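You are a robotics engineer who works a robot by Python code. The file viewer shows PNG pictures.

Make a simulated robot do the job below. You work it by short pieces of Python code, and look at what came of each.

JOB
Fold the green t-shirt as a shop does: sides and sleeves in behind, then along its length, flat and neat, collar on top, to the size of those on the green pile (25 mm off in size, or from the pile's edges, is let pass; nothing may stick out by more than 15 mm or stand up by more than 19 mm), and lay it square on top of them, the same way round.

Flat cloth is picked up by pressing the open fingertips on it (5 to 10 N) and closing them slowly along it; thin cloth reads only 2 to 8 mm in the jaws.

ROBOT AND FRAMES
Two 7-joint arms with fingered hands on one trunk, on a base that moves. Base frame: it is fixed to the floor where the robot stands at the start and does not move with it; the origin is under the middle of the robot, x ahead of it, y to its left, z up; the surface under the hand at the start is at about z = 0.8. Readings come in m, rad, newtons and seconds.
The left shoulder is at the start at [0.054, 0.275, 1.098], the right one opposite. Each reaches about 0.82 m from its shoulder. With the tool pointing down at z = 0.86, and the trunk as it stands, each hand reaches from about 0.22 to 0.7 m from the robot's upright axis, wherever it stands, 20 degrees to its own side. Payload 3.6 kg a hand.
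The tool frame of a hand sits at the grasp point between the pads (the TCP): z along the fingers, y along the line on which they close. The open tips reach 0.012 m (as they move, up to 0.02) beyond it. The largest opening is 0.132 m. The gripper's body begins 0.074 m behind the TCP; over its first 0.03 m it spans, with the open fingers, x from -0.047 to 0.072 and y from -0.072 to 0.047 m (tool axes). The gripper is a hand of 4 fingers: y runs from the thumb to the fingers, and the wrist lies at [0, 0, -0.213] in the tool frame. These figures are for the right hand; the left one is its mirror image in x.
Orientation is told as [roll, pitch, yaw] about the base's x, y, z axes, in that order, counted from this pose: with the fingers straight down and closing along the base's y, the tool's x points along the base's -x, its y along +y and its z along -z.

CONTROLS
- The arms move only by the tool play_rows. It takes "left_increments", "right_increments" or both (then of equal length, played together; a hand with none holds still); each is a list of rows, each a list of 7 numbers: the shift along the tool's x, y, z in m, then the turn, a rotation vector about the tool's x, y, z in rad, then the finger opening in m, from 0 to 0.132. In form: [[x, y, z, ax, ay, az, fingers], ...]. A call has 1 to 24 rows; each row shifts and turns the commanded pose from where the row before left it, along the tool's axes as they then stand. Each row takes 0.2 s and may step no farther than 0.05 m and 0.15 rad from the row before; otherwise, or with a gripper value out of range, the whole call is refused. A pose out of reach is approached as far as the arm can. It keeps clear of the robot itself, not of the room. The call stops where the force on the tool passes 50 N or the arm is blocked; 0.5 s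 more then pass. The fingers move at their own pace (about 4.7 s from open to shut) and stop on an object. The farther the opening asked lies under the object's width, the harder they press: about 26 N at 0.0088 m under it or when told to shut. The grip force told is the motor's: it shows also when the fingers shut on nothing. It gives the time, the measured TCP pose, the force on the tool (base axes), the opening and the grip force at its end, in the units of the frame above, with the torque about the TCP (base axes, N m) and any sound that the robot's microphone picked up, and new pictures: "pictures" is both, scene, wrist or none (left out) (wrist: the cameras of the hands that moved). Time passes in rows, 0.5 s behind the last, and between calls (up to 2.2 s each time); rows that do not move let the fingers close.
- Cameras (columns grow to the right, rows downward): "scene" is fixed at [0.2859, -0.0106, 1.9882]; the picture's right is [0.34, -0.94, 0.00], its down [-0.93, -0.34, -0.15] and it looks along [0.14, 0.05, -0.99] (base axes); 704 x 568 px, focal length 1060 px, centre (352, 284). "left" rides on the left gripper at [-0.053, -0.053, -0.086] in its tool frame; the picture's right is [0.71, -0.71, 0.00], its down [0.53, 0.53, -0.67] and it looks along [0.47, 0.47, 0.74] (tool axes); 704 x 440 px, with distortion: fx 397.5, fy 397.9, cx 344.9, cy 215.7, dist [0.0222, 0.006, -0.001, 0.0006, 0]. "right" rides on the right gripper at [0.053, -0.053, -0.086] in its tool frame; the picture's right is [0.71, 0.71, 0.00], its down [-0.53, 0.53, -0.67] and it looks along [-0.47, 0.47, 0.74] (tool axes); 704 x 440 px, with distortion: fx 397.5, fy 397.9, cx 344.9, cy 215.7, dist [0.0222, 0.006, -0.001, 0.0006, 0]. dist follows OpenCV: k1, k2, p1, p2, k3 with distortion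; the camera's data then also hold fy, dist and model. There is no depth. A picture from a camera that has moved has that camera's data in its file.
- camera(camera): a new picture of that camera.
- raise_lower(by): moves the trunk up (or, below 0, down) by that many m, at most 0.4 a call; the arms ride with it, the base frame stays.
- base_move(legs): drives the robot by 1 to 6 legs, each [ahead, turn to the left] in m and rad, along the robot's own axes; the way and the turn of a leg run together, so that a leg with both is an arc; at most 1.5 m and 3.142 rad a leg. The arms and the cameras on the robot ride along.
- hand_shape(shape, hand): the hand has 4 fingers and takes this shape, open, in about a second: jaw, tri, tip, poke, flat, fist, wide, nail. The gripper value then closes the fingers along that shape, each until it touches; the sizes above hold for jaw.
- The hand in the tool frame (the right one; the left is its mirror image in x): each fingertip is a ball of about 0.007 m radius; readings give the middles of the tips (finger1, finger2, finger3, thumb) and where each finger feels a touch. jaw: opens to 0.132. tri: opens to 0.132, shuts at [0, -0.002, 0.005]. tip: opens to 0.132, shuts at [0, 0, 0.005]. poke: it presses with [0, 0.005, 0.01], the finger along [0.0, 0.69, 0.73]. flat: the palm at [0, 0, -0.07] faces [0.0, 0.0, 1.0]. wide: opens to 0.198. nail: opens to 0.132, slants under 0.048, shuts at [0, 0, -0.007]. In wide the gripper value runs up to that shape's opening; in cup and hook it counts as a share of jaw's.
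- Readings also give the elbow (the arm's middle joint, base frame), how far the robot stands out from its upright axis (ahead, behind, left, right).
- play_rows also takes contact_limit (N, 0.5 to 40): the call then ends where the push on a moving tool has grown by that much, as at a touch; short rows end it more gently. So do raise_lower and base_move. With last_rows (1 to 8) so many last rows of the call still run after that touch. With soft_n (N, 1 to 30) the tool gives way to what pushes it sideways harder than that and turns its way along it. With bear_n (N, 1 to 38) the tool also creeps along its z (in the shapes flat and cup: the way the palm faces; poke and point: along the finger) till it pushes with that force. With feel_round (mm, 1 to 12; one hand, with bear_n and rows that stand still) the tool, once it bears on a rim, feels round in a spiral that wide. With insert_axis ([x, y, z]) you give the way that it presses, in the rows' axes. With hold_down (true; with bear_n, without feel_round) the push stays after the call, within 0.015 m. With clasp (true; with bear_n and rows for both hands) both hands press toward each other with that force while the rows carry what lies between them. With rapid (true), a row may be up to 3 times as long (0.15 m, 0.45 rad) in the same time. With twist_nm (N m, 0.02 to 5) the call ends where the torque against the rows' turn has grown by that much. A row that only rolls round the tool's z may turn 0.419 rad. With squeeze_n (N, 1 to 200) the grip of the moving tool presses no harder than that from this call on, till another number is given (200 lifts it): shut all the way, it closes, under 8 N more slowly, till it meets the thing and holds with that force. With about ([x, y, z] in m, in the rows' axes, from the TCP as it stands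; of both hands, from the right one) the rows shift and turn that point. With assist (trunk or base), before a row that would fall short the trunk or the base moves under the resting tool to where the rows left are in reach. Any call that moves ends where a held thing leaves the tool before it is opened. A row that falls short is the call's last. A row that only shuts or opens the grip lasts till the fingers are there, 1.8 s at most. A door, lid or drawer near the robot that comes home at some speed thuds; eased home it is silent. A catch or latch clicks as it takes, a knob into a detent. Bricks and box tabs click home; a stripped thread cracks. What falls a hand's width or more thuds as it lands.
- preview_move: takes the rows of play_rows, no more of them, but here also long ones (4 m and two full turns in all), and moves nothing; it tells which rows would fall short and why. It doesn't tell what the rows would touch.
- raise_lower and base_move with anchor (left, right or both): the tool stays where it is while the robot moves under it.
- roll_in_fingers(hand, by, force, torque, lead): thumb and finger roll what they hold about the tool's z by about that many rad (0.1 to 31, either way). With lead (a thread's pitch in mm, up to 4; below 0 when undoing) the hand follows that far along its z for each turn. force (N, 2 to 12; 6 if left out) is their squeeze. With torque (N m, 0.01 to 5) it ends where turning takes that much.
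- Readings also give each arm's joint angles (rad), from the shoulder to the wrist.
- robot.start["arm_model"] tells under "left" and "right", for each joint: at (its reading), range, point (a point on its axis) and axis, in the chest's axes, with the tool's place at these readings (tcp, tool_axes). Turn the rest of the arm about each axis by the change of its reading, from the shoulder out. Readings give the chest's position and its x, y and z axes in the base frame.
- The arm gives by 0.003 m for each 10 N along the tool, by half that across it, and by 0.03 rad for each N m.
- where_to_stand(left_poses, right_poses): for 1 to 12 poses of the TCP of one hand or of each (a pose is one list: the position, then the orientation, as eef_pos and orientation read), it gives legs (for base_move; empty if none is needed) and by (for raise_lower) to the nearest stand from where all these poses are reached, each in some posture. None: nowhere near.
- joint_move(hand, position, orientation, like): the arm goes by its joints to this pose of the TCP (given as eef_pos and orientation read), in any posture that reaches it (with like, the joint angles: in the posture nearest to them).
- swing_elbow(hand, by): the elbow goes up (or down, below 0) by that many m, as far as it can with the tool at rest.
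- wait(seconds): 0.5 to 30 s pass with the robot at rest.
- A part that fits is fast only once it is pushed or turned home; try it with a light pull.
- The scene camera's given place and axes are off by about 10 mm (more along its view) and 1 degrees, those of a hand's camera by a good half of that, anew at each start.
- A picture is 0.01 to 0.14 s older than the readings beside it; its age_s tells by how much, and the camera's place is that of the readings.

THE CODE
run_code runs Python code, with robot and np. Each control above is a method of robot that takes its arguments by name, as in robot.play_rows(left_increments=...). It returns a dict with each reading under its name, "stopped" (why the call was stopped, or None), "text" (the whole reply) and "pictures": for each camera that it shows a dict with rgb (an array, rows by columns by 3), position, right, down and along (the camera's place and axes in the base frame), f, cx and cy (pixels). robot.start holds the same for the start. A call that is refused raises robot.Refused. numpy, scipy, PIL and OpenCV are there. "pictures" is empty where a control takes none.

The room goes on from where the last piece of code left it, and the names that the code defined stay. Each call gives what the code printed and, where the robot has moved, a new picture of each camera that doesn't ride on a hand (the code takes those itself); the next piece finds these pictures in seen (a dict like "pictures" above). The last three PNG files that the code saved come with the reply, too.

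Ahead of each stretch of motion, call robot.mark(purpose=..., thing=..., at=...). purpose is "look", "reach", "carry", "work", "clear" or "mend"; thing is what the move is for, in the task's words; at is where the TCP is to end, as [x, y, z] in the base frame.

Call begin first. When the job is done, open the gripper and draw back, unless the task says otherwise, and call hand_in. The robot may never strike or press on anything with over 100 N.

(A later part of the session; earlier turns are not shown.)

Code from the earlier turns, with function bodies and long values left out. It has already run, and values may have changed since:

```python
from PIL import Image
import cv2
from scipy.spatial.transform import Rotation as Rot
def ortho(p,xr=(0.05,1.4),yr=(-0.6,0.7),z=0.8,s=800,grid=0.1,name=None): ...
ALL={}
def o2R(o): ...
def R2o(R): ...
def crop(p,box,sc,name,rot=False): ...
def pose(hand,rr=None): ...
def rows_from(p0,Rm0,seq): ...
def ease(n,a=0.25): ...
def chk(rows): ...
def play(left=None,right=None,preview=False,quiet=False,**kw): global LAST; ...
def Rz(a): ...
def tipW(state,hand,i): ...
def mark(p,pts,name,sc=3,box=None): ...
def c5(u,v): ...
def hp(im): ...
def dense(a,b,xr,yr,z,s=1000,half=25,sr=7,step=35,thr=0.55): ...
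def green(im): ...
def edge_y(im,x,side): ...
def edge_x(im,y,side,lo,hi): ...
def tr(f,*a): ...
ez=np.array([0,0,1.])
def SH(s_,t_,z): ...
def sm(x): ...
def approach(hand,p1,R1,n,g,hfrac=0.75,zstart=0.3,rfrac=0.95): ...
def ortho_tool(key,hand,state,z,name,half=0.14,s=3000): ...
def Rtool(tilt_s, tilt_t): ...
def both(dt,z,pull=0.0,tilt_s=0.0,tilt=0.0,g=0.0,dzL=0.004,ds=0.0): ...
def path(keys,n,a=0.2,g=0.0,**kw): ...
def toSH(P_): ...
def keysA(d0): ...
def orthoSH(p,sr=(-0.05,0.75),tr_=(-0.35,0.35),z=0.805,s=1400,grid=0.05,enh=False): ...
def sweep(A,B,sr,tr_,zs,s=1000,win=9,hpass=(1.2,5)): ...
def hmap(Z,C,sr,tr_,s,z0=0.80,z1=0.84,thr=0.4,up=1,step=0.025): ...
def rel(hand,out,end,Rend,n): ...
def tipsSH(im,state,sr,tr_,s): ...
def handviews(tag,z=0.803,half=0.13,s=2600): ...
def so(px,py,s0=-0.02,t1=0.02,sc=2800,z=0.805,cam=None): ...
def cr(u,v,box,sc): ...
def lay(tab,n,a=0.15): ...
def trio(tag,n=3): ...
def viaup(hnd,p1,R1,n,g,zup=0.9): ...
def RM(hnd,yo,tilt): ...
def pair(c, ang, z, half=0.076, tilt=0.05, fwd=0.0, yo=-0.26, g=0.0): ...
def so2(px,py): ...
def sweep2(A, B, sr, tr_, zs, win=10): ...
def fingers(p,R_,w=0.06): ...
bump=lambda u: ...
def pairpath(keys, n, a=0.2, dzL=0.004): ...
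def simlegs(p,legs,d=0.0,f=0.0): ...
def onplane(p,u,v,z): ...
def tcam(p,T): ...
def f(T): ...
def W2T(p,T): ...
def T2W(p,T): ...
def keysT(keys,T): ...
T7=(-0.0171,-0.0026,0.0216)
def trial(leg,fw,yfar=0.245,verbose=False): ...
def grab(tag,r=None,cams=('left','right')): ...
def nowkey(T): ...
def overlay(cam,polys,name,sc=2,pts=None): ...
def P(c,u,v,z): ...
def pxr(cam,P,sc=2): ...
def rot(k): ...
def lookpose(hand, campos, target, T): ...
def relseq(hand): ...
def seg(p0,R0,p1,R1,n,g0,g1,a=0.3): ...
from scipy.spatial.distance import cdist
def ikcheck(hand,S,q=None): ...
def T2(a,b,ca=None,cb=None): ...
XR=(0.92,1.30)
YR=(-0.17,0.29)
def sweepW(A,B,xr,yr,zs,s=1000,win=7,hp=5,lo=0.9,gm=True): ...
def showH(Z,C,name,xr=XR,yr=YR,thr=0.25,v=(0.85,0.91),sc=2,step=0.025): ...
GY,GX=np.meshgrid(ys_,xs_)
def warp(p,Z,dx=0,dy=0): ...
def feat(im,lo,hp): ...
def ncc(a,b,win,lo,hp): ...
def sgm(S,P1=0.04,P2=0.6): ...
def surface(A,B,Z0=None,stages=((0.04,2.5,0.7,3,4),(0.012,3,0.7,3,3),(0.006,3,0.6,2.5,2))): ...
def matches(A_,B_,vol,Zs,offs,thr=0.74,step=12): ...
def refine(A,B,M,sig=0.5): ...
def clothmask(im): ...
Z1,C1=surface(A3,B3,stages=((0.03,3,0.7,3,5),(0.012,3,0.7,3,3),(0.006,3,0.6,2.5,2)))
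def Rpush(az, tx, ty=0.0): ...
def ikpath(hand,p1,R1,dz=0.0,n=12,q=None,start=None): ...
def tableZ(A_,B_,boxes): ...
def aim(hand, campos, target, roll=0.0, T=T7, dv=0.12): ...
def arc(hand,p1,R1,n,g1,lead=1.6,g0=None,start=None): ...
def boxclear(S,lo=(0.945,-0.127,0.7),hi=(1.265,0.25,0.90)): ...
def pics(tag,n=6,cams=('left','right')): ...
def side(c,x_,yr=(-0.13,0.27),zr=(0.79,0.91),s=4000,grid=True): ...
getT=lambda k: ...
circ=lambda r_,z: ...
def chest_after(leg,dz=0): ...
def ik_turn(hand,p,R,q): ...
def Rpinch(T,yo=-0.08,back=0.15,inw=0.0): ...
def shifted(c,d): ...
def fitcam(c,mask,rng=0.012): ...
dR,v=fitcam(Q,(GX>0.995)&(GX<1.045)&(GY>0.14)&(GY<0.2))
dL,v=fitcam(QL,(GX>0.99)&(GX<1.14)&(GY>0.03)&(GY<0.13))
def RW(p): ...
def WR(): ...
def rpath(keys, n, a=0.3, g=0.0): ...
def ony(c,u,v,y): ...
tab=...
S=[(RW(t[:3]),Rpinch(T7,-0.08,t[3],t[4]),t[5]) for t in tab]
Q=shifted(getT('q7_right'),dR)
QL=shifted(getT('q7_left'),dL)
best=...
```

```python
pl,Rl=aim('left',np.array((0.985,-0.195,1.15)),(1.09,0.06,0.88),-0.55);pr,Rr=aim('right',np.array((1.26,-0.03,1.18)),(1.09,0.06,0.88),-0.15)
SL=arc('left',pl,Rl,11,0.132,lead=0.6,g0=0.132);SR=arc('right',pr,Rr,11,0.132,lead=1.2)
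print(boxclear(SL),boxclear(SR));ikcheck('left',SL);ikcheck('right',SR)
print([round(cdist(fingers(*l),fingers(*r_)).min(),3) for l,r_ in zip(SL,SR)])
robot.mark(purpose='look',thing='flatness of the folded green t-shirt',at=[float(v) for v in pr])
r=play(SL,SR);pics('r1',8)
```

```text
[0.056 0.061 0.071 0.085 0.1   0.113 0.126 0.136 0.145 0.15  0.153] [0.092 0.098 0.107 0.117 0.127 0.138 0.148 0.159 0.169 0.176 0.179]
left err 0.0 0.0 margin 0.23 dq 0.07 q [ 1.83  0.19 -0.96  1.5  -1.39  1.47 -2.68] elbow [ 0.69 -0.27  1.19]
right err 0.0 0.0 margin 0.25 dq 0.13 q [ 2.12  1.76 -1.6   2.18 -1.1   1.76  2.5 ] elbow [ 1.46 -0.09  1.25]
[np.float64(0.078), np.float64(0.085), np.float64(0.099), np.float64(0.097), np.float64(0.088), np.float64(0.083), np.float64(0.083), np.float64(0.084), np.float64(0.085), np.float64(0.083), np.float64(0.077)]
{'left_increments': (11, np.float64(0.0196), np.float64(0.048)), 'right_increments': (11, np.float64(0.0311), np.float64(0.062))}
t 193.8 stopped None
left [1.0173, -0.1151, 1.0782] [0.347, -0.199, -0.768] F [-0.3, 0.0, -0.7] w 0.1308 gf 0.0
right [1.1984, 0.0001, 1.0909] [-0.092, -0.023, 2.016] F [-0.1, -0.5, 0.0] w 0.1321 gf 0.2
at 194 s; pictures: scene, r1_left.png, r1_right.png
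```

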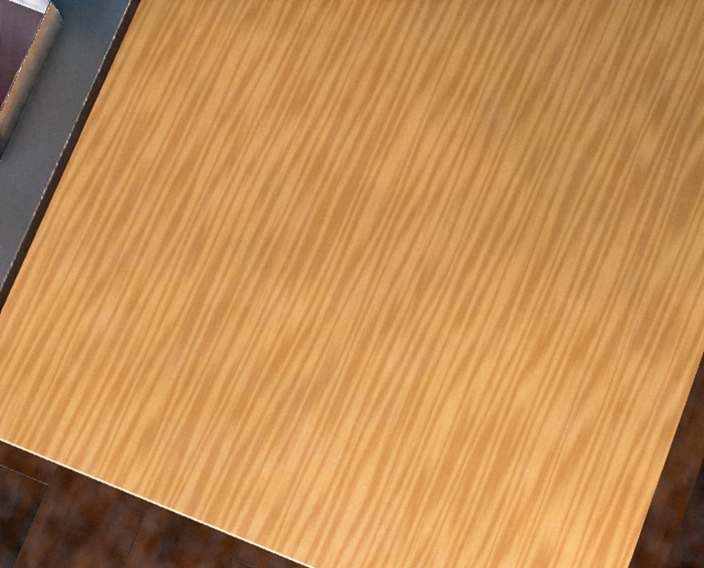

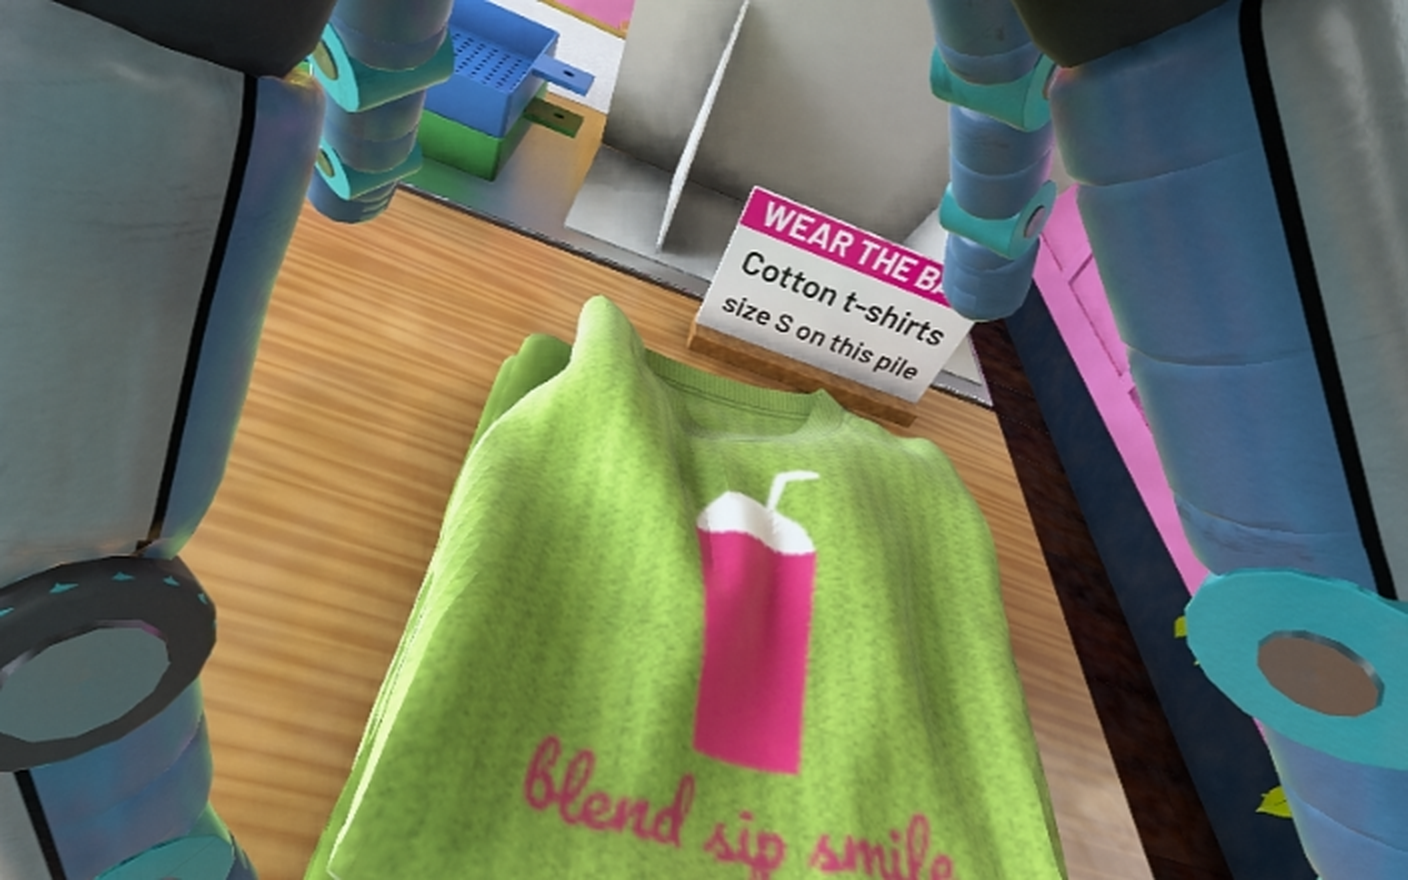

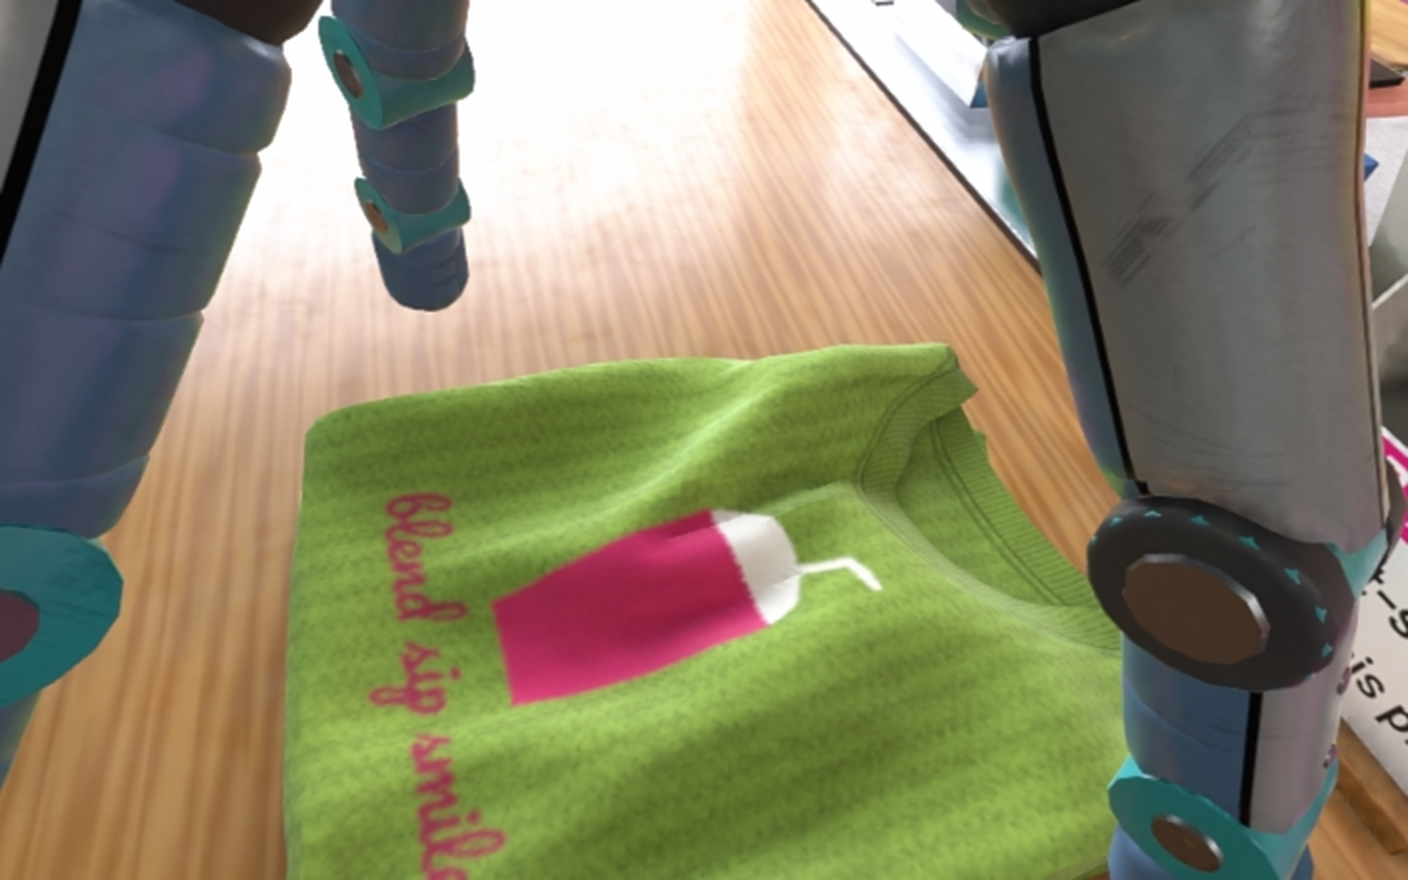

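```python
def flowmatch(A_,B_,Z,thr=0.7,step=14,rng=4,win=6):
    a=feat(warp(A_,Z),0.7,3);b=feat(warp(B_,Z),0.7,3);gm=cv2.erode((green(warp(A_,Z))&green(warp(B_,Z))).astype('uint8'),np.ones((17,17)));out=[];h=10
    for r_ in range(20,GX.shape[0]-20,step):
        for c_ in range(20,GX.shape[1]-20,step):
            if not gm[r_,c_]: continue
            m=cv2.matchTemplate(b[r_-h-rng:r_+h+rng+1,c_-h-rng:c_+h+rng+1],a[r_-h:r_+h+1,c_-h:c_+h+1],cv2.TM_CCOEFF_NORMED);i,j=np.unravel_index(m.argmax(),m.shape)
            if m.max()<thr or min(i,j)==0 or max(i,j)==2*rng: continue
            di=0.5*(m[i-1,j]-m[i+1,j])/(m[i-1,j]-2*m[i,j]+m[i+1,j]);dj=0.5*(m[i,j-1]-m[i,j+1])/(m[i,j-1]-2*m[i,j]+m[i,j+1])
            ri,cj=r_+i-rng+di,c_+j-rng+dj
            XA=[GX[r_,c_],GY[r_,c_],Z[r_,c_]];XB=[XR[1]-ri*0.001,YR[1]-cj*0.001,float(cv2.getRectSubPix(Z.astype(np.float32),(1,1),(float(cj),float(ri)))[0,0])]
            out.append((tuple(pxr(A_,XA)),tuple(pxr(B_,XB))))
    return out
def measure(tag,M0,Z0=None,name='h.png'):
    A_=shifted(getT(tag+'_left'),dL*0.5);B_=shifted(getT(tag+'_right'),dR);a,b=refine(A_,B_,M0,0.7)
    Z=Z0
    for it in range(3):
        Z,C=surface(a,b,Z0=Z,stages=((0.025 if it==0 else 0.015,3,0.8,3,4),(0.008,3,0.7,3,2.5)))
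        Mx=flowmatch(a,b,Z,0.6 if it==0 else 0.7);print(len(Mx),end=' ');a,b=refine(A_,B_,Mx+M0,0.4)
    Z,C=surface(a,b,Z0=Z,stages=((0.015,3,0.7,3,3),(0.006,3,0.6,2.5,2)));showH(Z,C,name,thr=0.45,v=(0.85,0.915))
    Image.fromarray(np.hstack([cv2.resize(warp(c,Z),None,fx=2,fy=2,interpolation=cv2.INTER_CUBIC) for c in(a,b)])).save('w.png')
    tableZ(a,b,[((0.87,0.91),(0.05,0.25)),((0.93,1.03),(0.33,0.39))])
    return a,b,Z,C
M0=[((694,752),(493,603)),((798,774),(513,704)),((698,528),(710,509)),((814,553),(771,623)),((818,475),(879,587)),((781,478),(849,563))]
A5,B5,Z5,C5=measure('r1',M0,Z0=cv2.GaussianBlur(np.clip(Z1,0.865,0.897),(0,0),8))
for p,q in M0: print(*T2(p,q,A5,B5))
```

```text
[ 0.0001  0.0001  0.0012  0.0005  0.0015  0.0006  0.0011  0.0012 -0.002
  0.0011 -0.0011 -0.0005] rms mm 0.44
184 [-0.0011  0.0003  0.0018 -0.0012  0.0007  0.0015  0.0018  0.0015 -0.0004
  0.0023  0.0005  0.0003] rms mm 0.1
174 [ 0.0003  0.0004  0.0004 -0.0002  0.0012  0.001   0.0005  0.0004 -0.0012
  0.0016 -0.0004 -0.0001] rms mm 0.07
178 [ 0.0007  0.0006  0.0002 -0.0001  0.0013  0.0009  0.0004 -0.0001 -0.0015
  0.0015 -0.0006 -0.0002] rms mm 0.06
(0.87, 0.91) (0.05, 0.25) 0.798 0.67
(0.93, 1.03) (0.33, 0.39) 0.797 0.52
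[ 1.0837 -0.0392  0.8716] [array([0.4, 1.1]), array([ 0.7, -0.8])]
[ 1.1285 -0.0392  0.8706] [array([0.2, 0.4]), array([ 0.3, -0.4])]
[1.0759 0.0599 0.8879] [array([0.2, 0.8]), array([ 0.5, -0.8])]
[1.1359 0.0645 0.8879] [array([0.3, 0.9]), array([ 0.6, -0.9])]
[1.1381 0.111  0.8966] [array([0.1, 0.4]), array([ 0.3, -0.5])]
[1.1202 0.108  0.8893] [array([-0., -0.]), array([-0.,  0.])]
at 194 s; pictures: h.png, w.png
```

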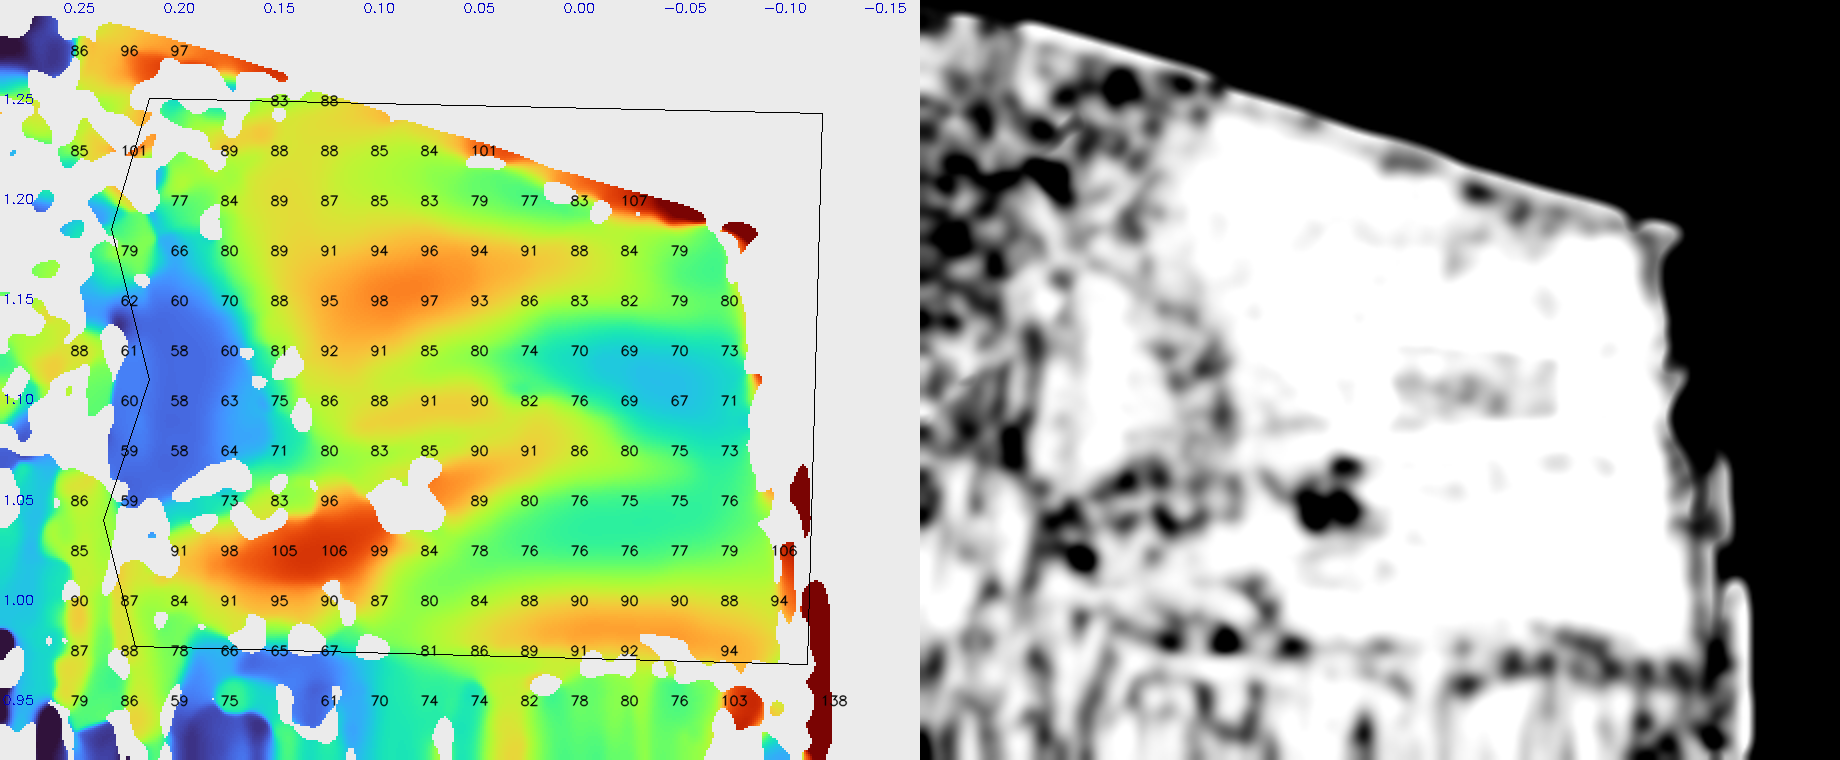

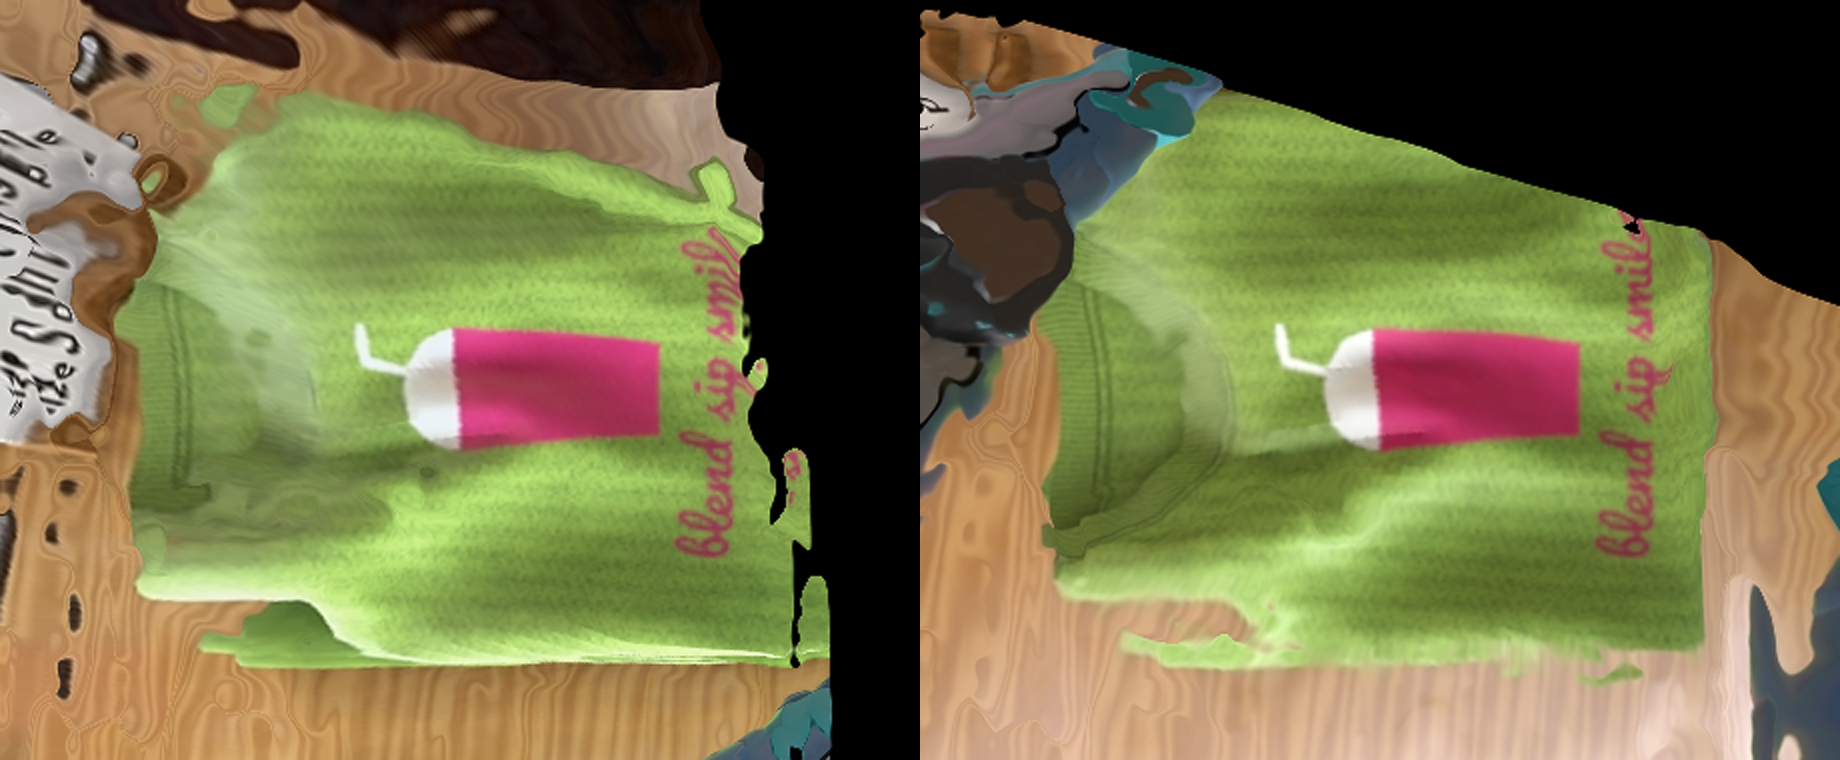

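```python
def zmap(Z,C,x0,x1,y0,y1,st_=10):
    print('      ',' '.join(f'{y_:4d}' for y_ in range(y1,y0-1,-st_)))
    for x_ in range(x1,x0-1,-st_):
        r_=int(round(XR[1]*1000-x_));print(x_,' ',' '.join((f'{(Z[r_,c_]-0.8)*1000:4.0f}' if C[r_,c_]>0.45 else '   .') for c_ in (int(round(YR[1]*1000-y_)) for y_ in range(y1,y0-1,-st_))))
zmap(Z5,C5,970,1090,0,220)
def outline(c,z,ys=np.arange(-0.1,0.221,0.02),side=-1):
    im=ortho(c,XR,YR,z,1000,0);g=green(im)|((im.min(2)>200)&(im[...,1]>=im[...,0]));o=[]
    for y_ in ys:
        col=g[:,int(round((YR[1]-y_)*1000))];i=np.where(col)[0]
        o.append(int(round(XR[1]*1000-(i.max() if side<0 else i.min()))) if len(i) else 0)
    return o
print(outline(A5,0.87))
def Rdown(yaw,tx=0.0,ty=0.0): return Rz(-T7[0])@Rot.from_rotvec([ty,0,0]).as_matrix()@Rot.from_rotvec([0,-tx,0]).as_matrix()@o2R([0,0,yaw])
Rp=Rdown(np.pi+0.33);S=arc('right',RW([1.034,0.121,0.925]),Rp,14,0.05,lead=1.5);ikcheck('right',S);print(chk(rows_from(*pose('right'),S)),boxclear(S,hi=(1.265,0.25,0.907)))
print([round(cdist(fingers(*pose('left'),0.13),fingers(*s_)).min(),3) for s_ in S])
```

```text
220  210  200  190  180  170  160  150  140  130  120  110  100   90   80   70   60   50   40   30   20   10    0
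1090     61   58   58   59   62   65   65   71    .   84   86   90   91   91   90   89   90   89   88   88   89   87   84
1080     60   58   58   59   62   64   65   70   74   80   83   86   86   86   85   85   86   88   89   90   90   89   86
1070     59   58   58   59   62   68   71   73   76   79   81   82   83   85    .   89   92   93   93   92   90   87   85
1060     58   58   59    .    .    .   78    .   82   85   87   84   86   85    .   98   97   95   91   88   85   83   81
1050     58   62    .   71   72   75   85   83   82   94   97   97    .    .    .   97   95   89   84   81   79   77   76
1040      .    .   73    .   83    .    .    .   98  103  103  104    .    .    .    .   87   83   79   77   76   75   74
1030      .    .   88   92   93   96  101  104  105  106  106  105  101   93   87   82   81   79   77   76   76   75   75
1020      .    .   93   95   98  101  103  105  106  106  105  102   95   87   83   81   79   78   78   78   78   77   77
1010     87   90   89   92   95   98  100  102  103  102   99   97   89   83   81   79   79   80   81   82   82   83   83
1000     83   83   84   87   89   93   95   95   95   92    .   92   87   82   81   81   82   84   86   87   89   90   90
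990     83    .   79   83   86   88    .   87   91   87   83   83   83   81   82   84   85   88   90   91   93   94   95
980     85   79   79   69   69    .    .   73    .    .   74    .    .   80   82   84   86   89   91   92   93   94   95
970     86   81   77   63   65   60   58   59   59   60   64   67   71   75   77   79   81   83   84   84   86   87   87
[966, 967, 969, 968, 969, 969, 969, 969, 967, 968, 968, 968, 968, 971, 976, 1003, 1002]
right err 0.0 0.0 margin 0.26 dq 0.15 q [ 1.65  1.16 -1.59  1.65 -1.34  1.36  0.97] elbow [1.3  0.02 1.19]
(14, np.float64(0.0269), np.float64(0.134)) [0.171 0.167 0.159 0.147 0.134 0.12  0.106 0.09  0.074 0.057 0.041 0.027
 0.018 0.014]
[np.float64(0.076), np.float64(0.071), np.float64(0.064), np.float64(0.06), np.float64(0.063), np.float64(0.072), np.float64(0.085), np.float64(0.099), np.float64(0.114), np.float64(0.13), np.float64(0.145), np.float64(0.156), np.float64(0.164), np.float64(0.167)]
at 194 s; pictures: none, as the robot has not moved
```

```python
Rp=Rdown(np.pi+0.36)
S=arc('right',RW([1.036,0.119,0.924]),Rp,14,0.05,lead=1.6)
S=S[:-1]+[(RW([1.036,0.119,0.922]),Rp,0.05),(RW([1.035,0.119,0.915]),Rp,0.05),(RW([1.033,0.1185,0.908]),Rp,0.05),(RW([1.031,0.118,0.903]),Rp,0.05),(RW([1.029,0.1175,0.899]),Rp,0.05)]
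robot.mark(purpose='work',thing='press the ruck in the green t-shirt flat',at=[float(v) for v in S[-1][0]])
r=play(None,S);pics('r2',4);print(WR().round(4))
A6=dict(A5);A6['rgb']=ALL['r2_left']['rgb'];print(outline(A6,0.87))
Image.fromarray(np.hstack([ortho(c,(0.93,1.13),(-0.05,0.27),0.88,2500,0.02) for c in(A5,A6)])).save('o.png')
```

```text
{'right_increments': (18, np.float64(0.0274), np.float64(0.137))}
t 197.6 stopped None
left [1.0172, -0.1147, 1.078] [0.349, -0.201, -0.77] F [0.1, 0.1, -0.6] w 0.1308 gf 0.2
right [1.0323, 0.111, 0.9003] [0.0, -0.003, -2.768] F [0.3, -0.3, 0.3] w 0.0493 gf 0.1
[1.0293 0.1181 0.8998]
[966, 967, 968, 968, 968, 969, 969, 967, 966, 967, 967, 967, 931, 939, 950, 959, 965]
at 198 s; pictures: scene, r2_left.png, r2_right.png, o.png
```

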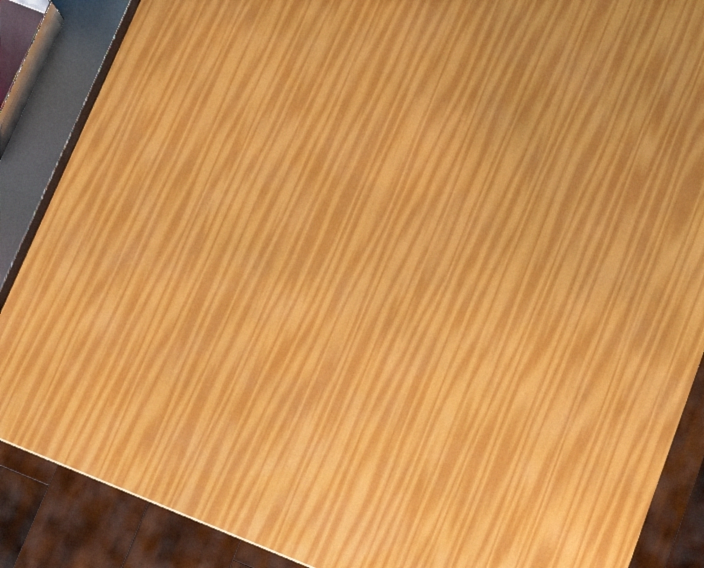

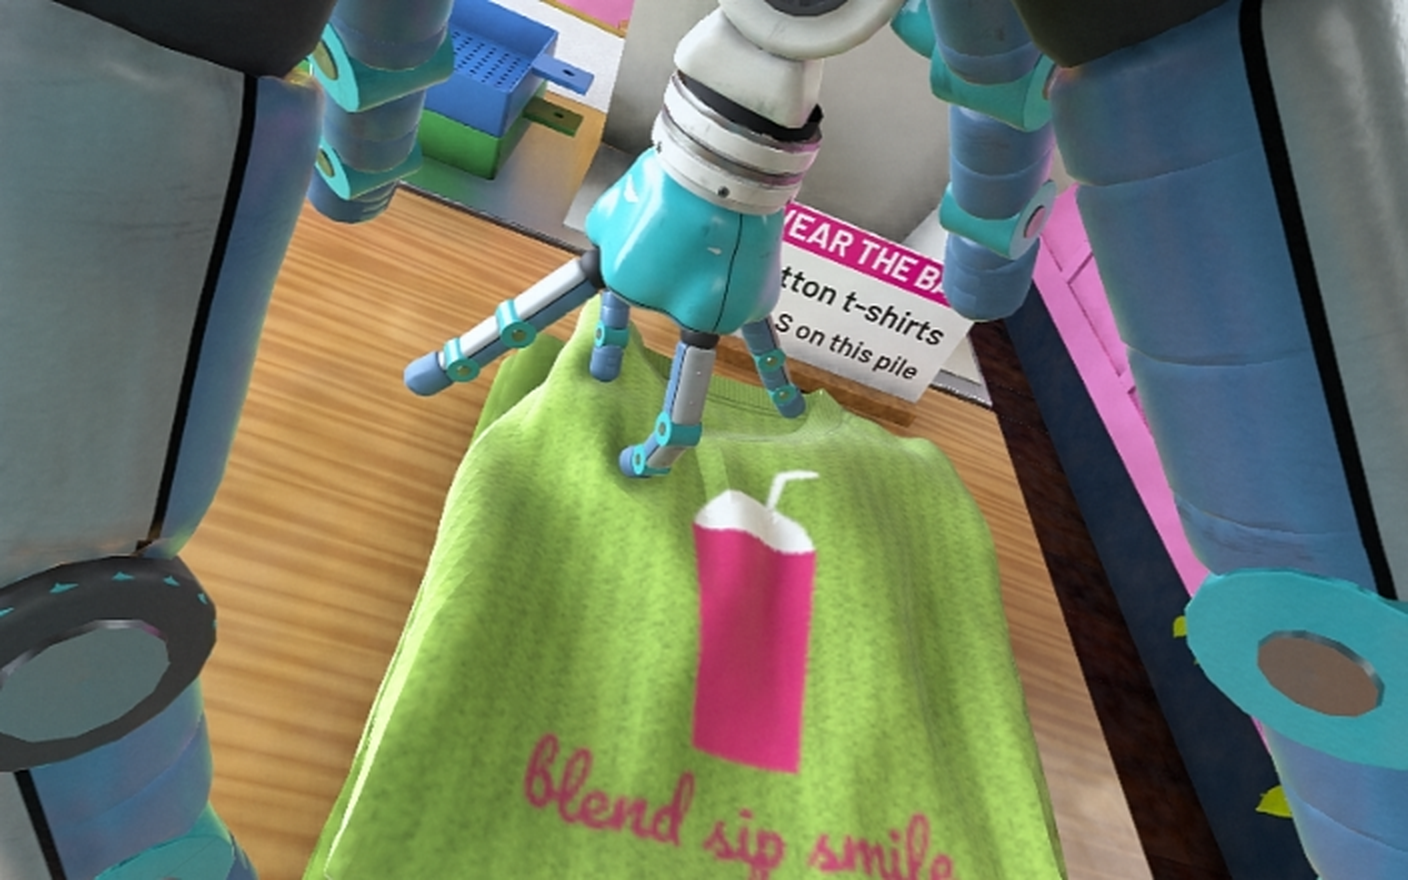

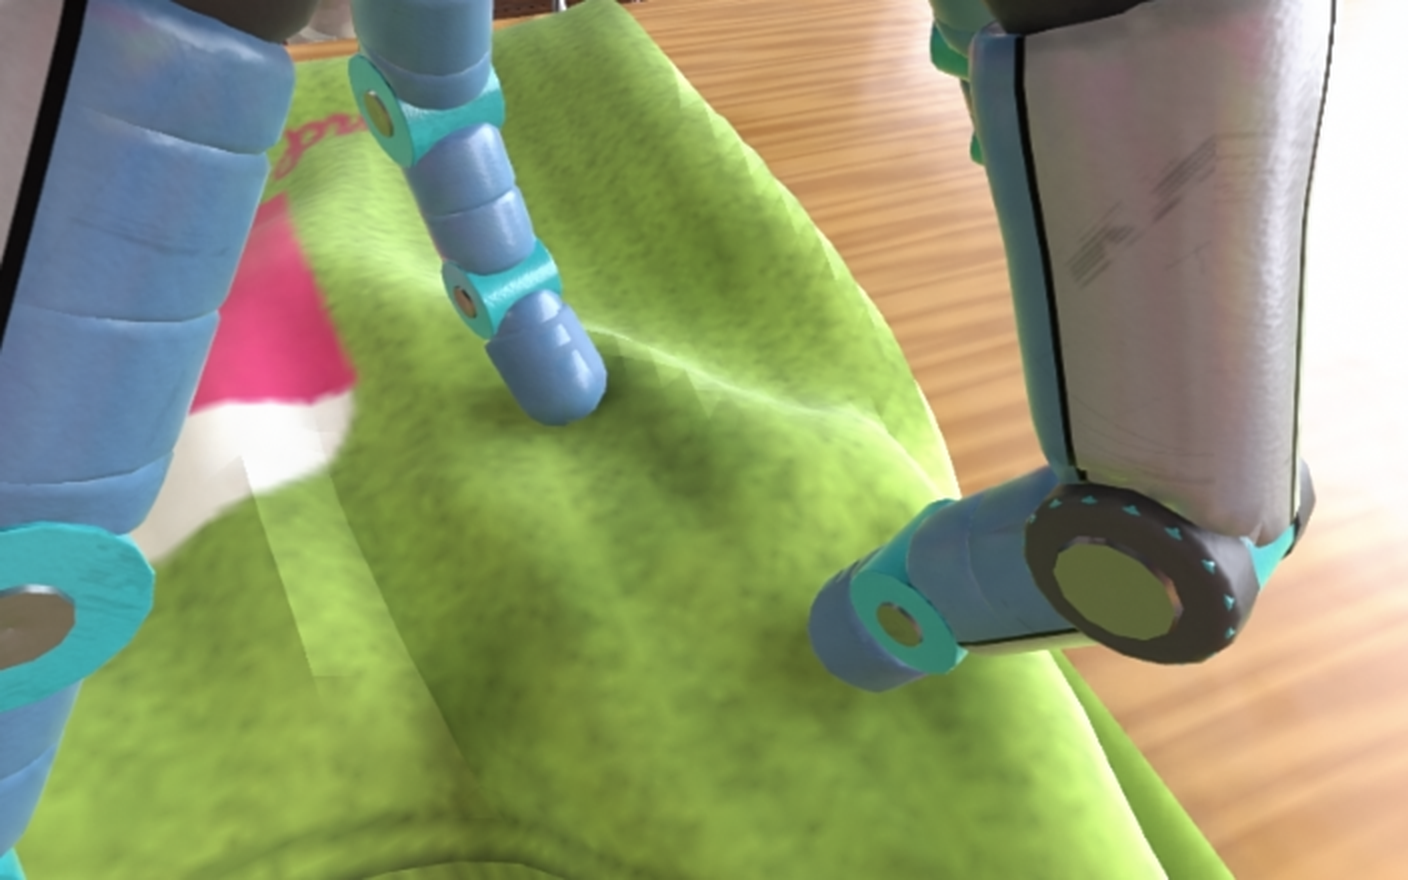

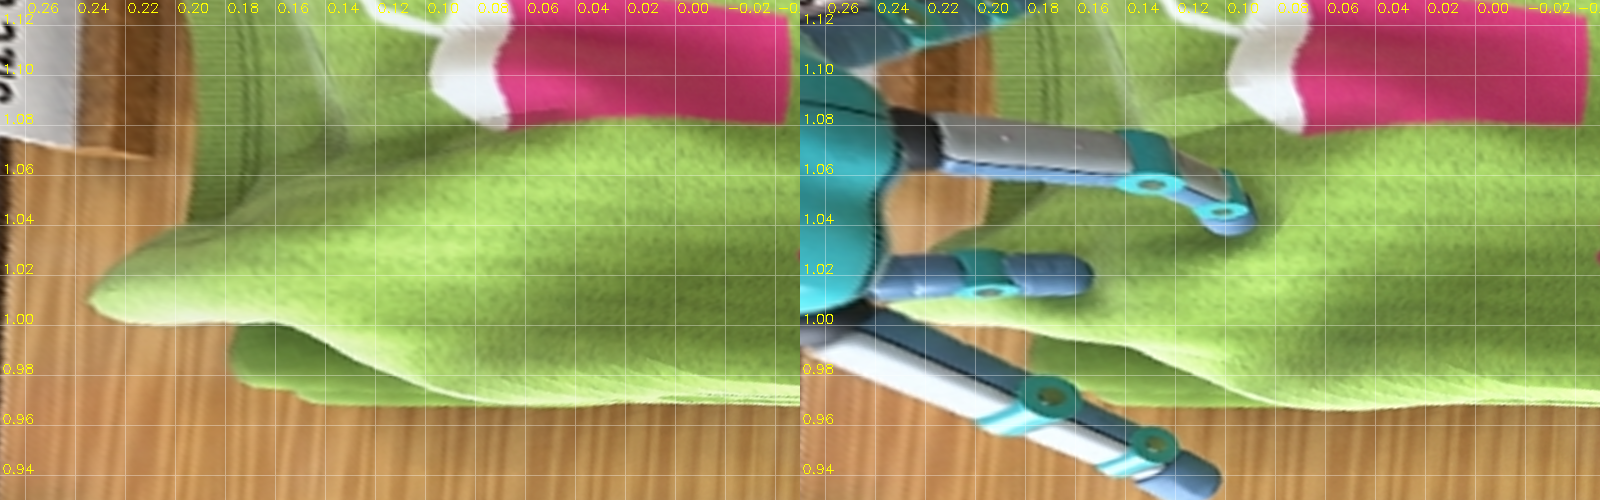

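```python
w0=WR();n=6
S=[(RW(w0+(np.array([1.017,0.118,0.895])-w0)*u),Rdown(np.pi+0.36+0.15*u),0.05) for u in ease(n,0.3)]
robot.mark(purpose='work',thing='press the ruck in the green t-shirt flat',at=[float(v) for v in S[-1][0]])
r=play(None,S);pics('r3',4);print(WR().round(4))
A7=dict(A5);A7['rgb']=ALL['r3_left']['rgb'];print(outline(A7,0.87))
Image.fromarray(np.hstack([ortho(c,(0.93,1.13),(-0.05,0.27),0.88,2500,0.02) for c in(A6,A7)])).save('o.png')
```

```text
{'right_increments': (6, np.float64(0.0027), np.float64(0.031))}
t 199.2 stopped None
left [1.0171, -0.1147, 1.078] [0.349, -0.201, -0.77] F [0.2, 0.1, -0.6] w 0.1308 gf 0.0
right [1.0201, 0.111, 0.8948] [0.002, 0.005, -2.618] F [0.4, -0.3, 0.9] w 0.0504 gf 0.0
[1.0171 0.1183 0.8943]
[966, 967, 968, 972, 969, 968, 966, 965, 964, 966, 967, 932, 936, 942, 945, 954, 961]
at 199 s; pictures: scene, r3_left.png, r3_right.png, o.png
```

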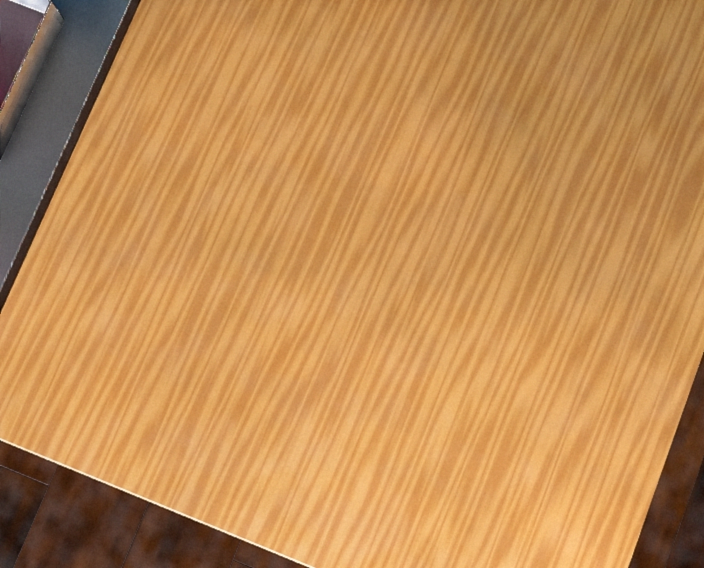

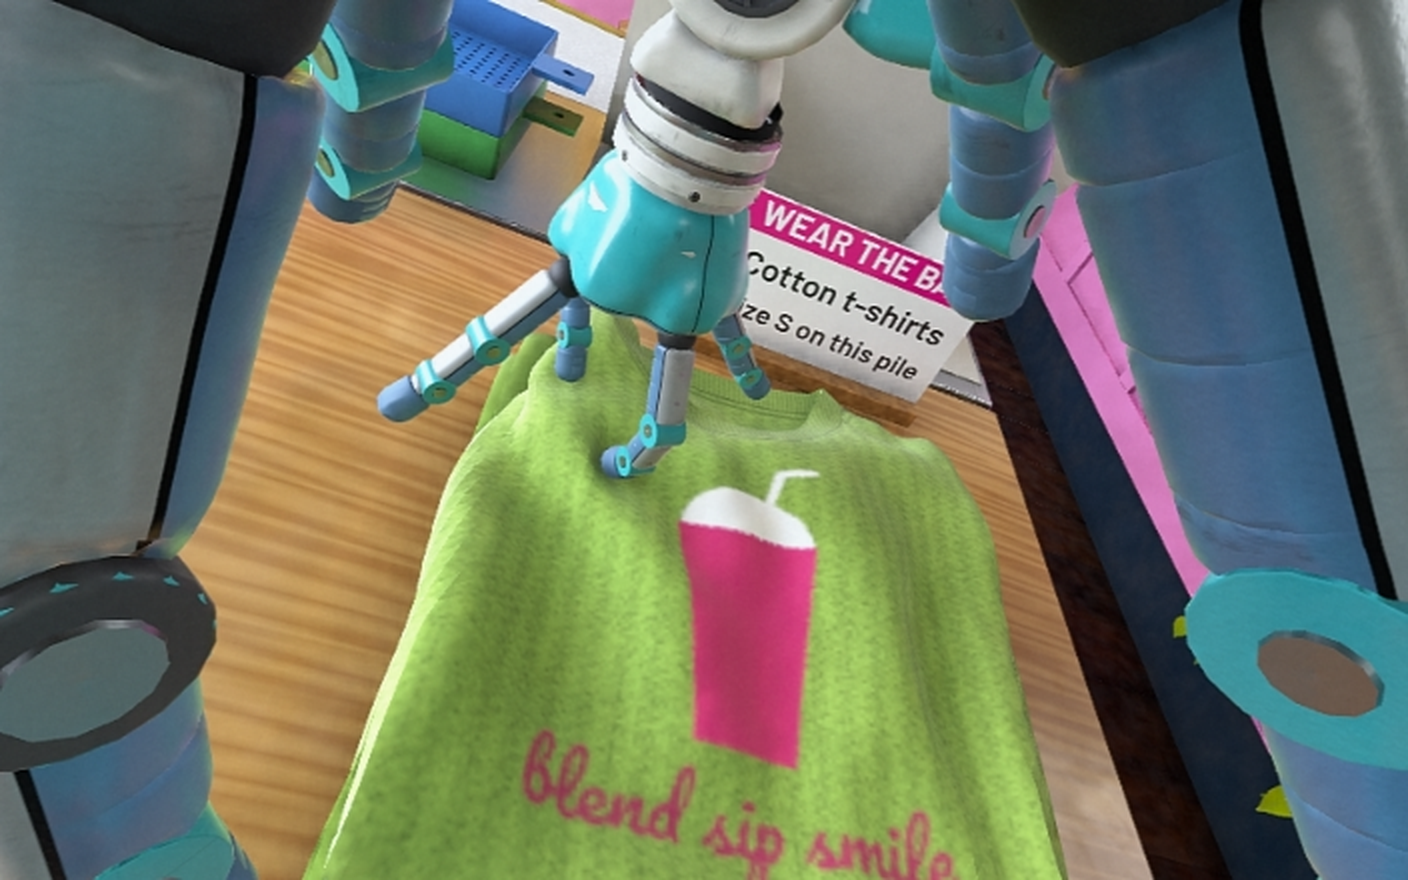

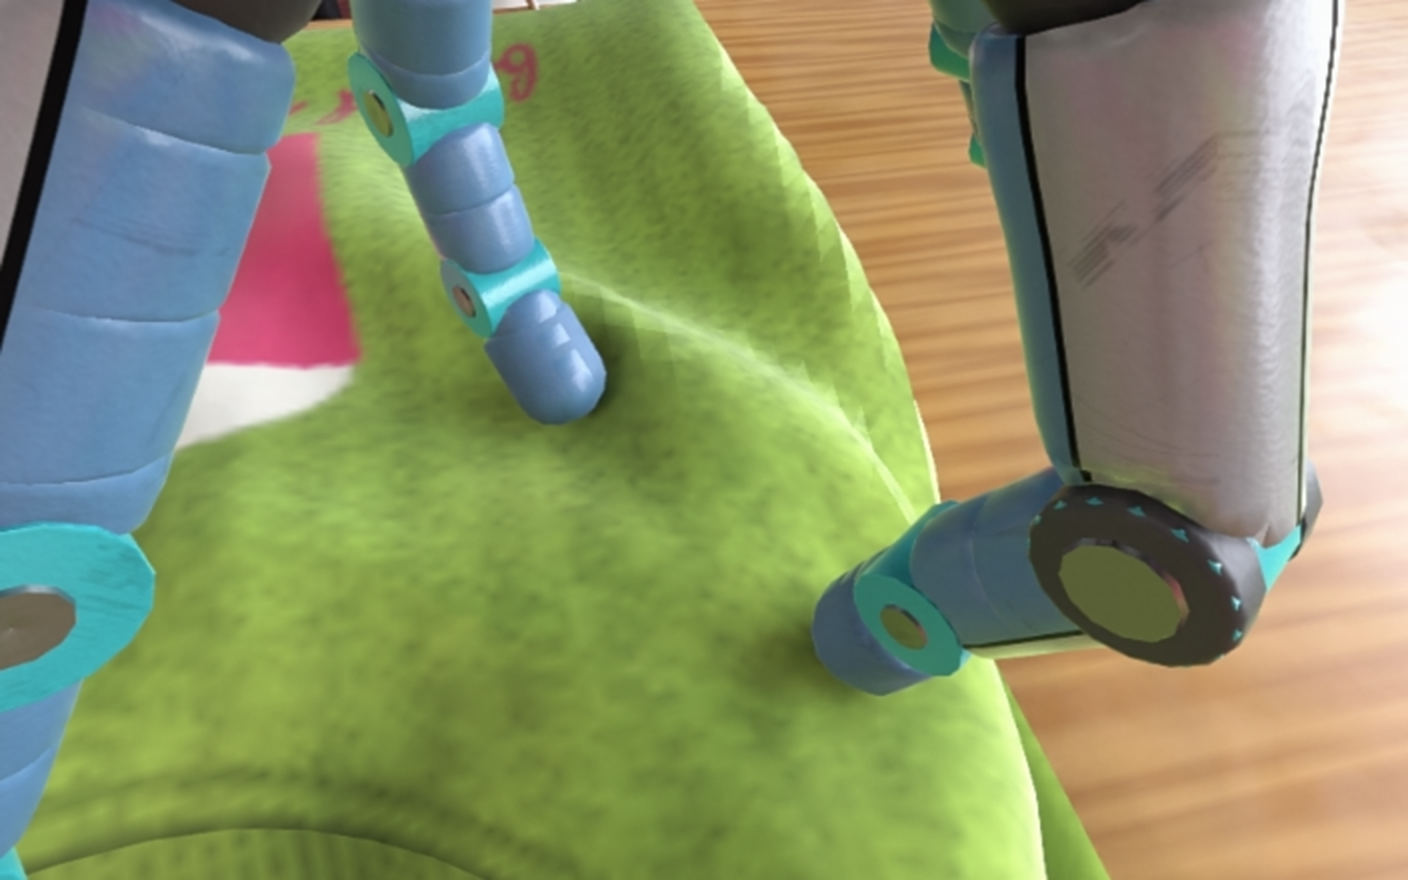

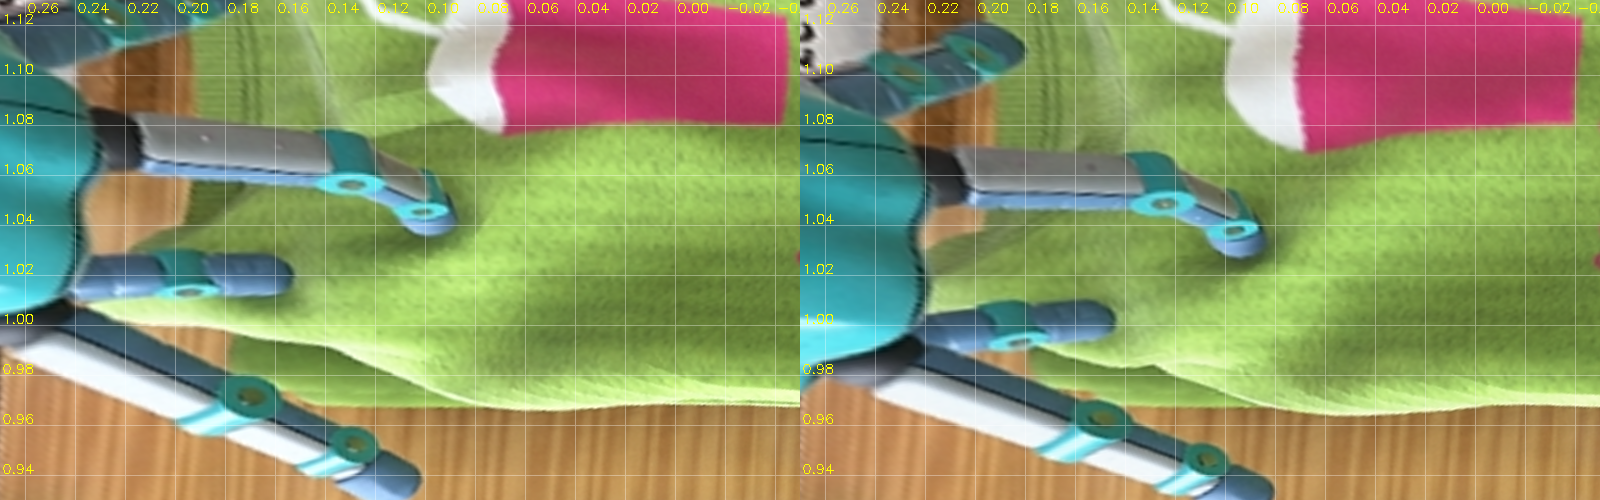

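```python
pr,Rr=aim('right',np.array((1.262,0.14,1.18)),(1.11,0.07,0.88),0.0,dv=0.10)
p0,R0=pose('right')
S=[(p0+ez*0.004,R0,0.05),(p0+ez*0.013,R0,0.054)]
S+=arc('right',pr,Rr,13,0.132,lead=0.6,g0=0.054,start=(p0+ez*0.022,R0))
S[2]=(S[2][0]+ez*0.002,*S[2][1:])
ikcheck('right',S);print(boxclear(S),chk(rows_from(p0,R0,S)))
robot.mark(purpose='clear',thing='green t-shirt',at=[float(v) for v in pr])
r=play(None,S);pics('r4',8)
```

```text
right err 0.0 0.0 margin 0.24 dq 0.07 q [ 1.97  1.6  -1.62  1.77 -1.25  1.76  1.41] elbow [ 1.42 -0.06  1.25]
[0.    0.003 0.021 0.034 0.053 0.077 0.098 0.117 0.134 0.148 0.16  0.168
 0.173 0.174 0.174] (15, np.float64(0.0264), np.float64(0.085))
{'right_increments': (15, np.float64(0.0264), np.float64(2.618))}
Traceback (most recent call last):
  File "code112", line 9, in <module>
    r=play(None,S);pics('r4',8)
  File "code14", line 32, in play
    LAST=robot.play_rows(**args,**kw);LOG.append(LAST)
Refused: row 1 steps farther than a row can; nothing moved
at 199 s; pictures: scene
```

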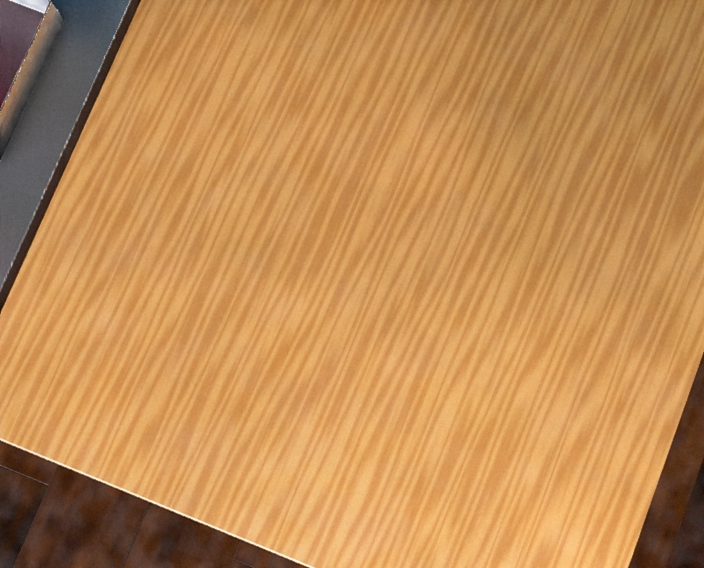

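```python
Rkeep=R0.copy();R0=np.diag([-1.,1.,-1.])
assert np.allclose(pose('right')[1],Rkeep,atol=1e-6)
print(R2o(pose('right')[1]))
r=play(None,S);pics('r4',8)
```

```text
[ 2.000e-03  5.000e-03 -2.618e+00]
{'right_increments': (15, np.float64(0.0264), np.float64(0.085))}
t 202.8 stopped None
left [1.0173, -0.1149, 1.078] [0.349, -0.201, -0.77] F [0.3, -0.2, -0.6] w 0.1308 gf 0.1
right [1.2059, 0.1128, 1.0857] [-0.084, 0.08, 2.803] F [0.0, -0.6, 0.0] w 0.1319 gf 0.1
at 203 s; pictures: scene, r4_left.png, r4_right.png
```

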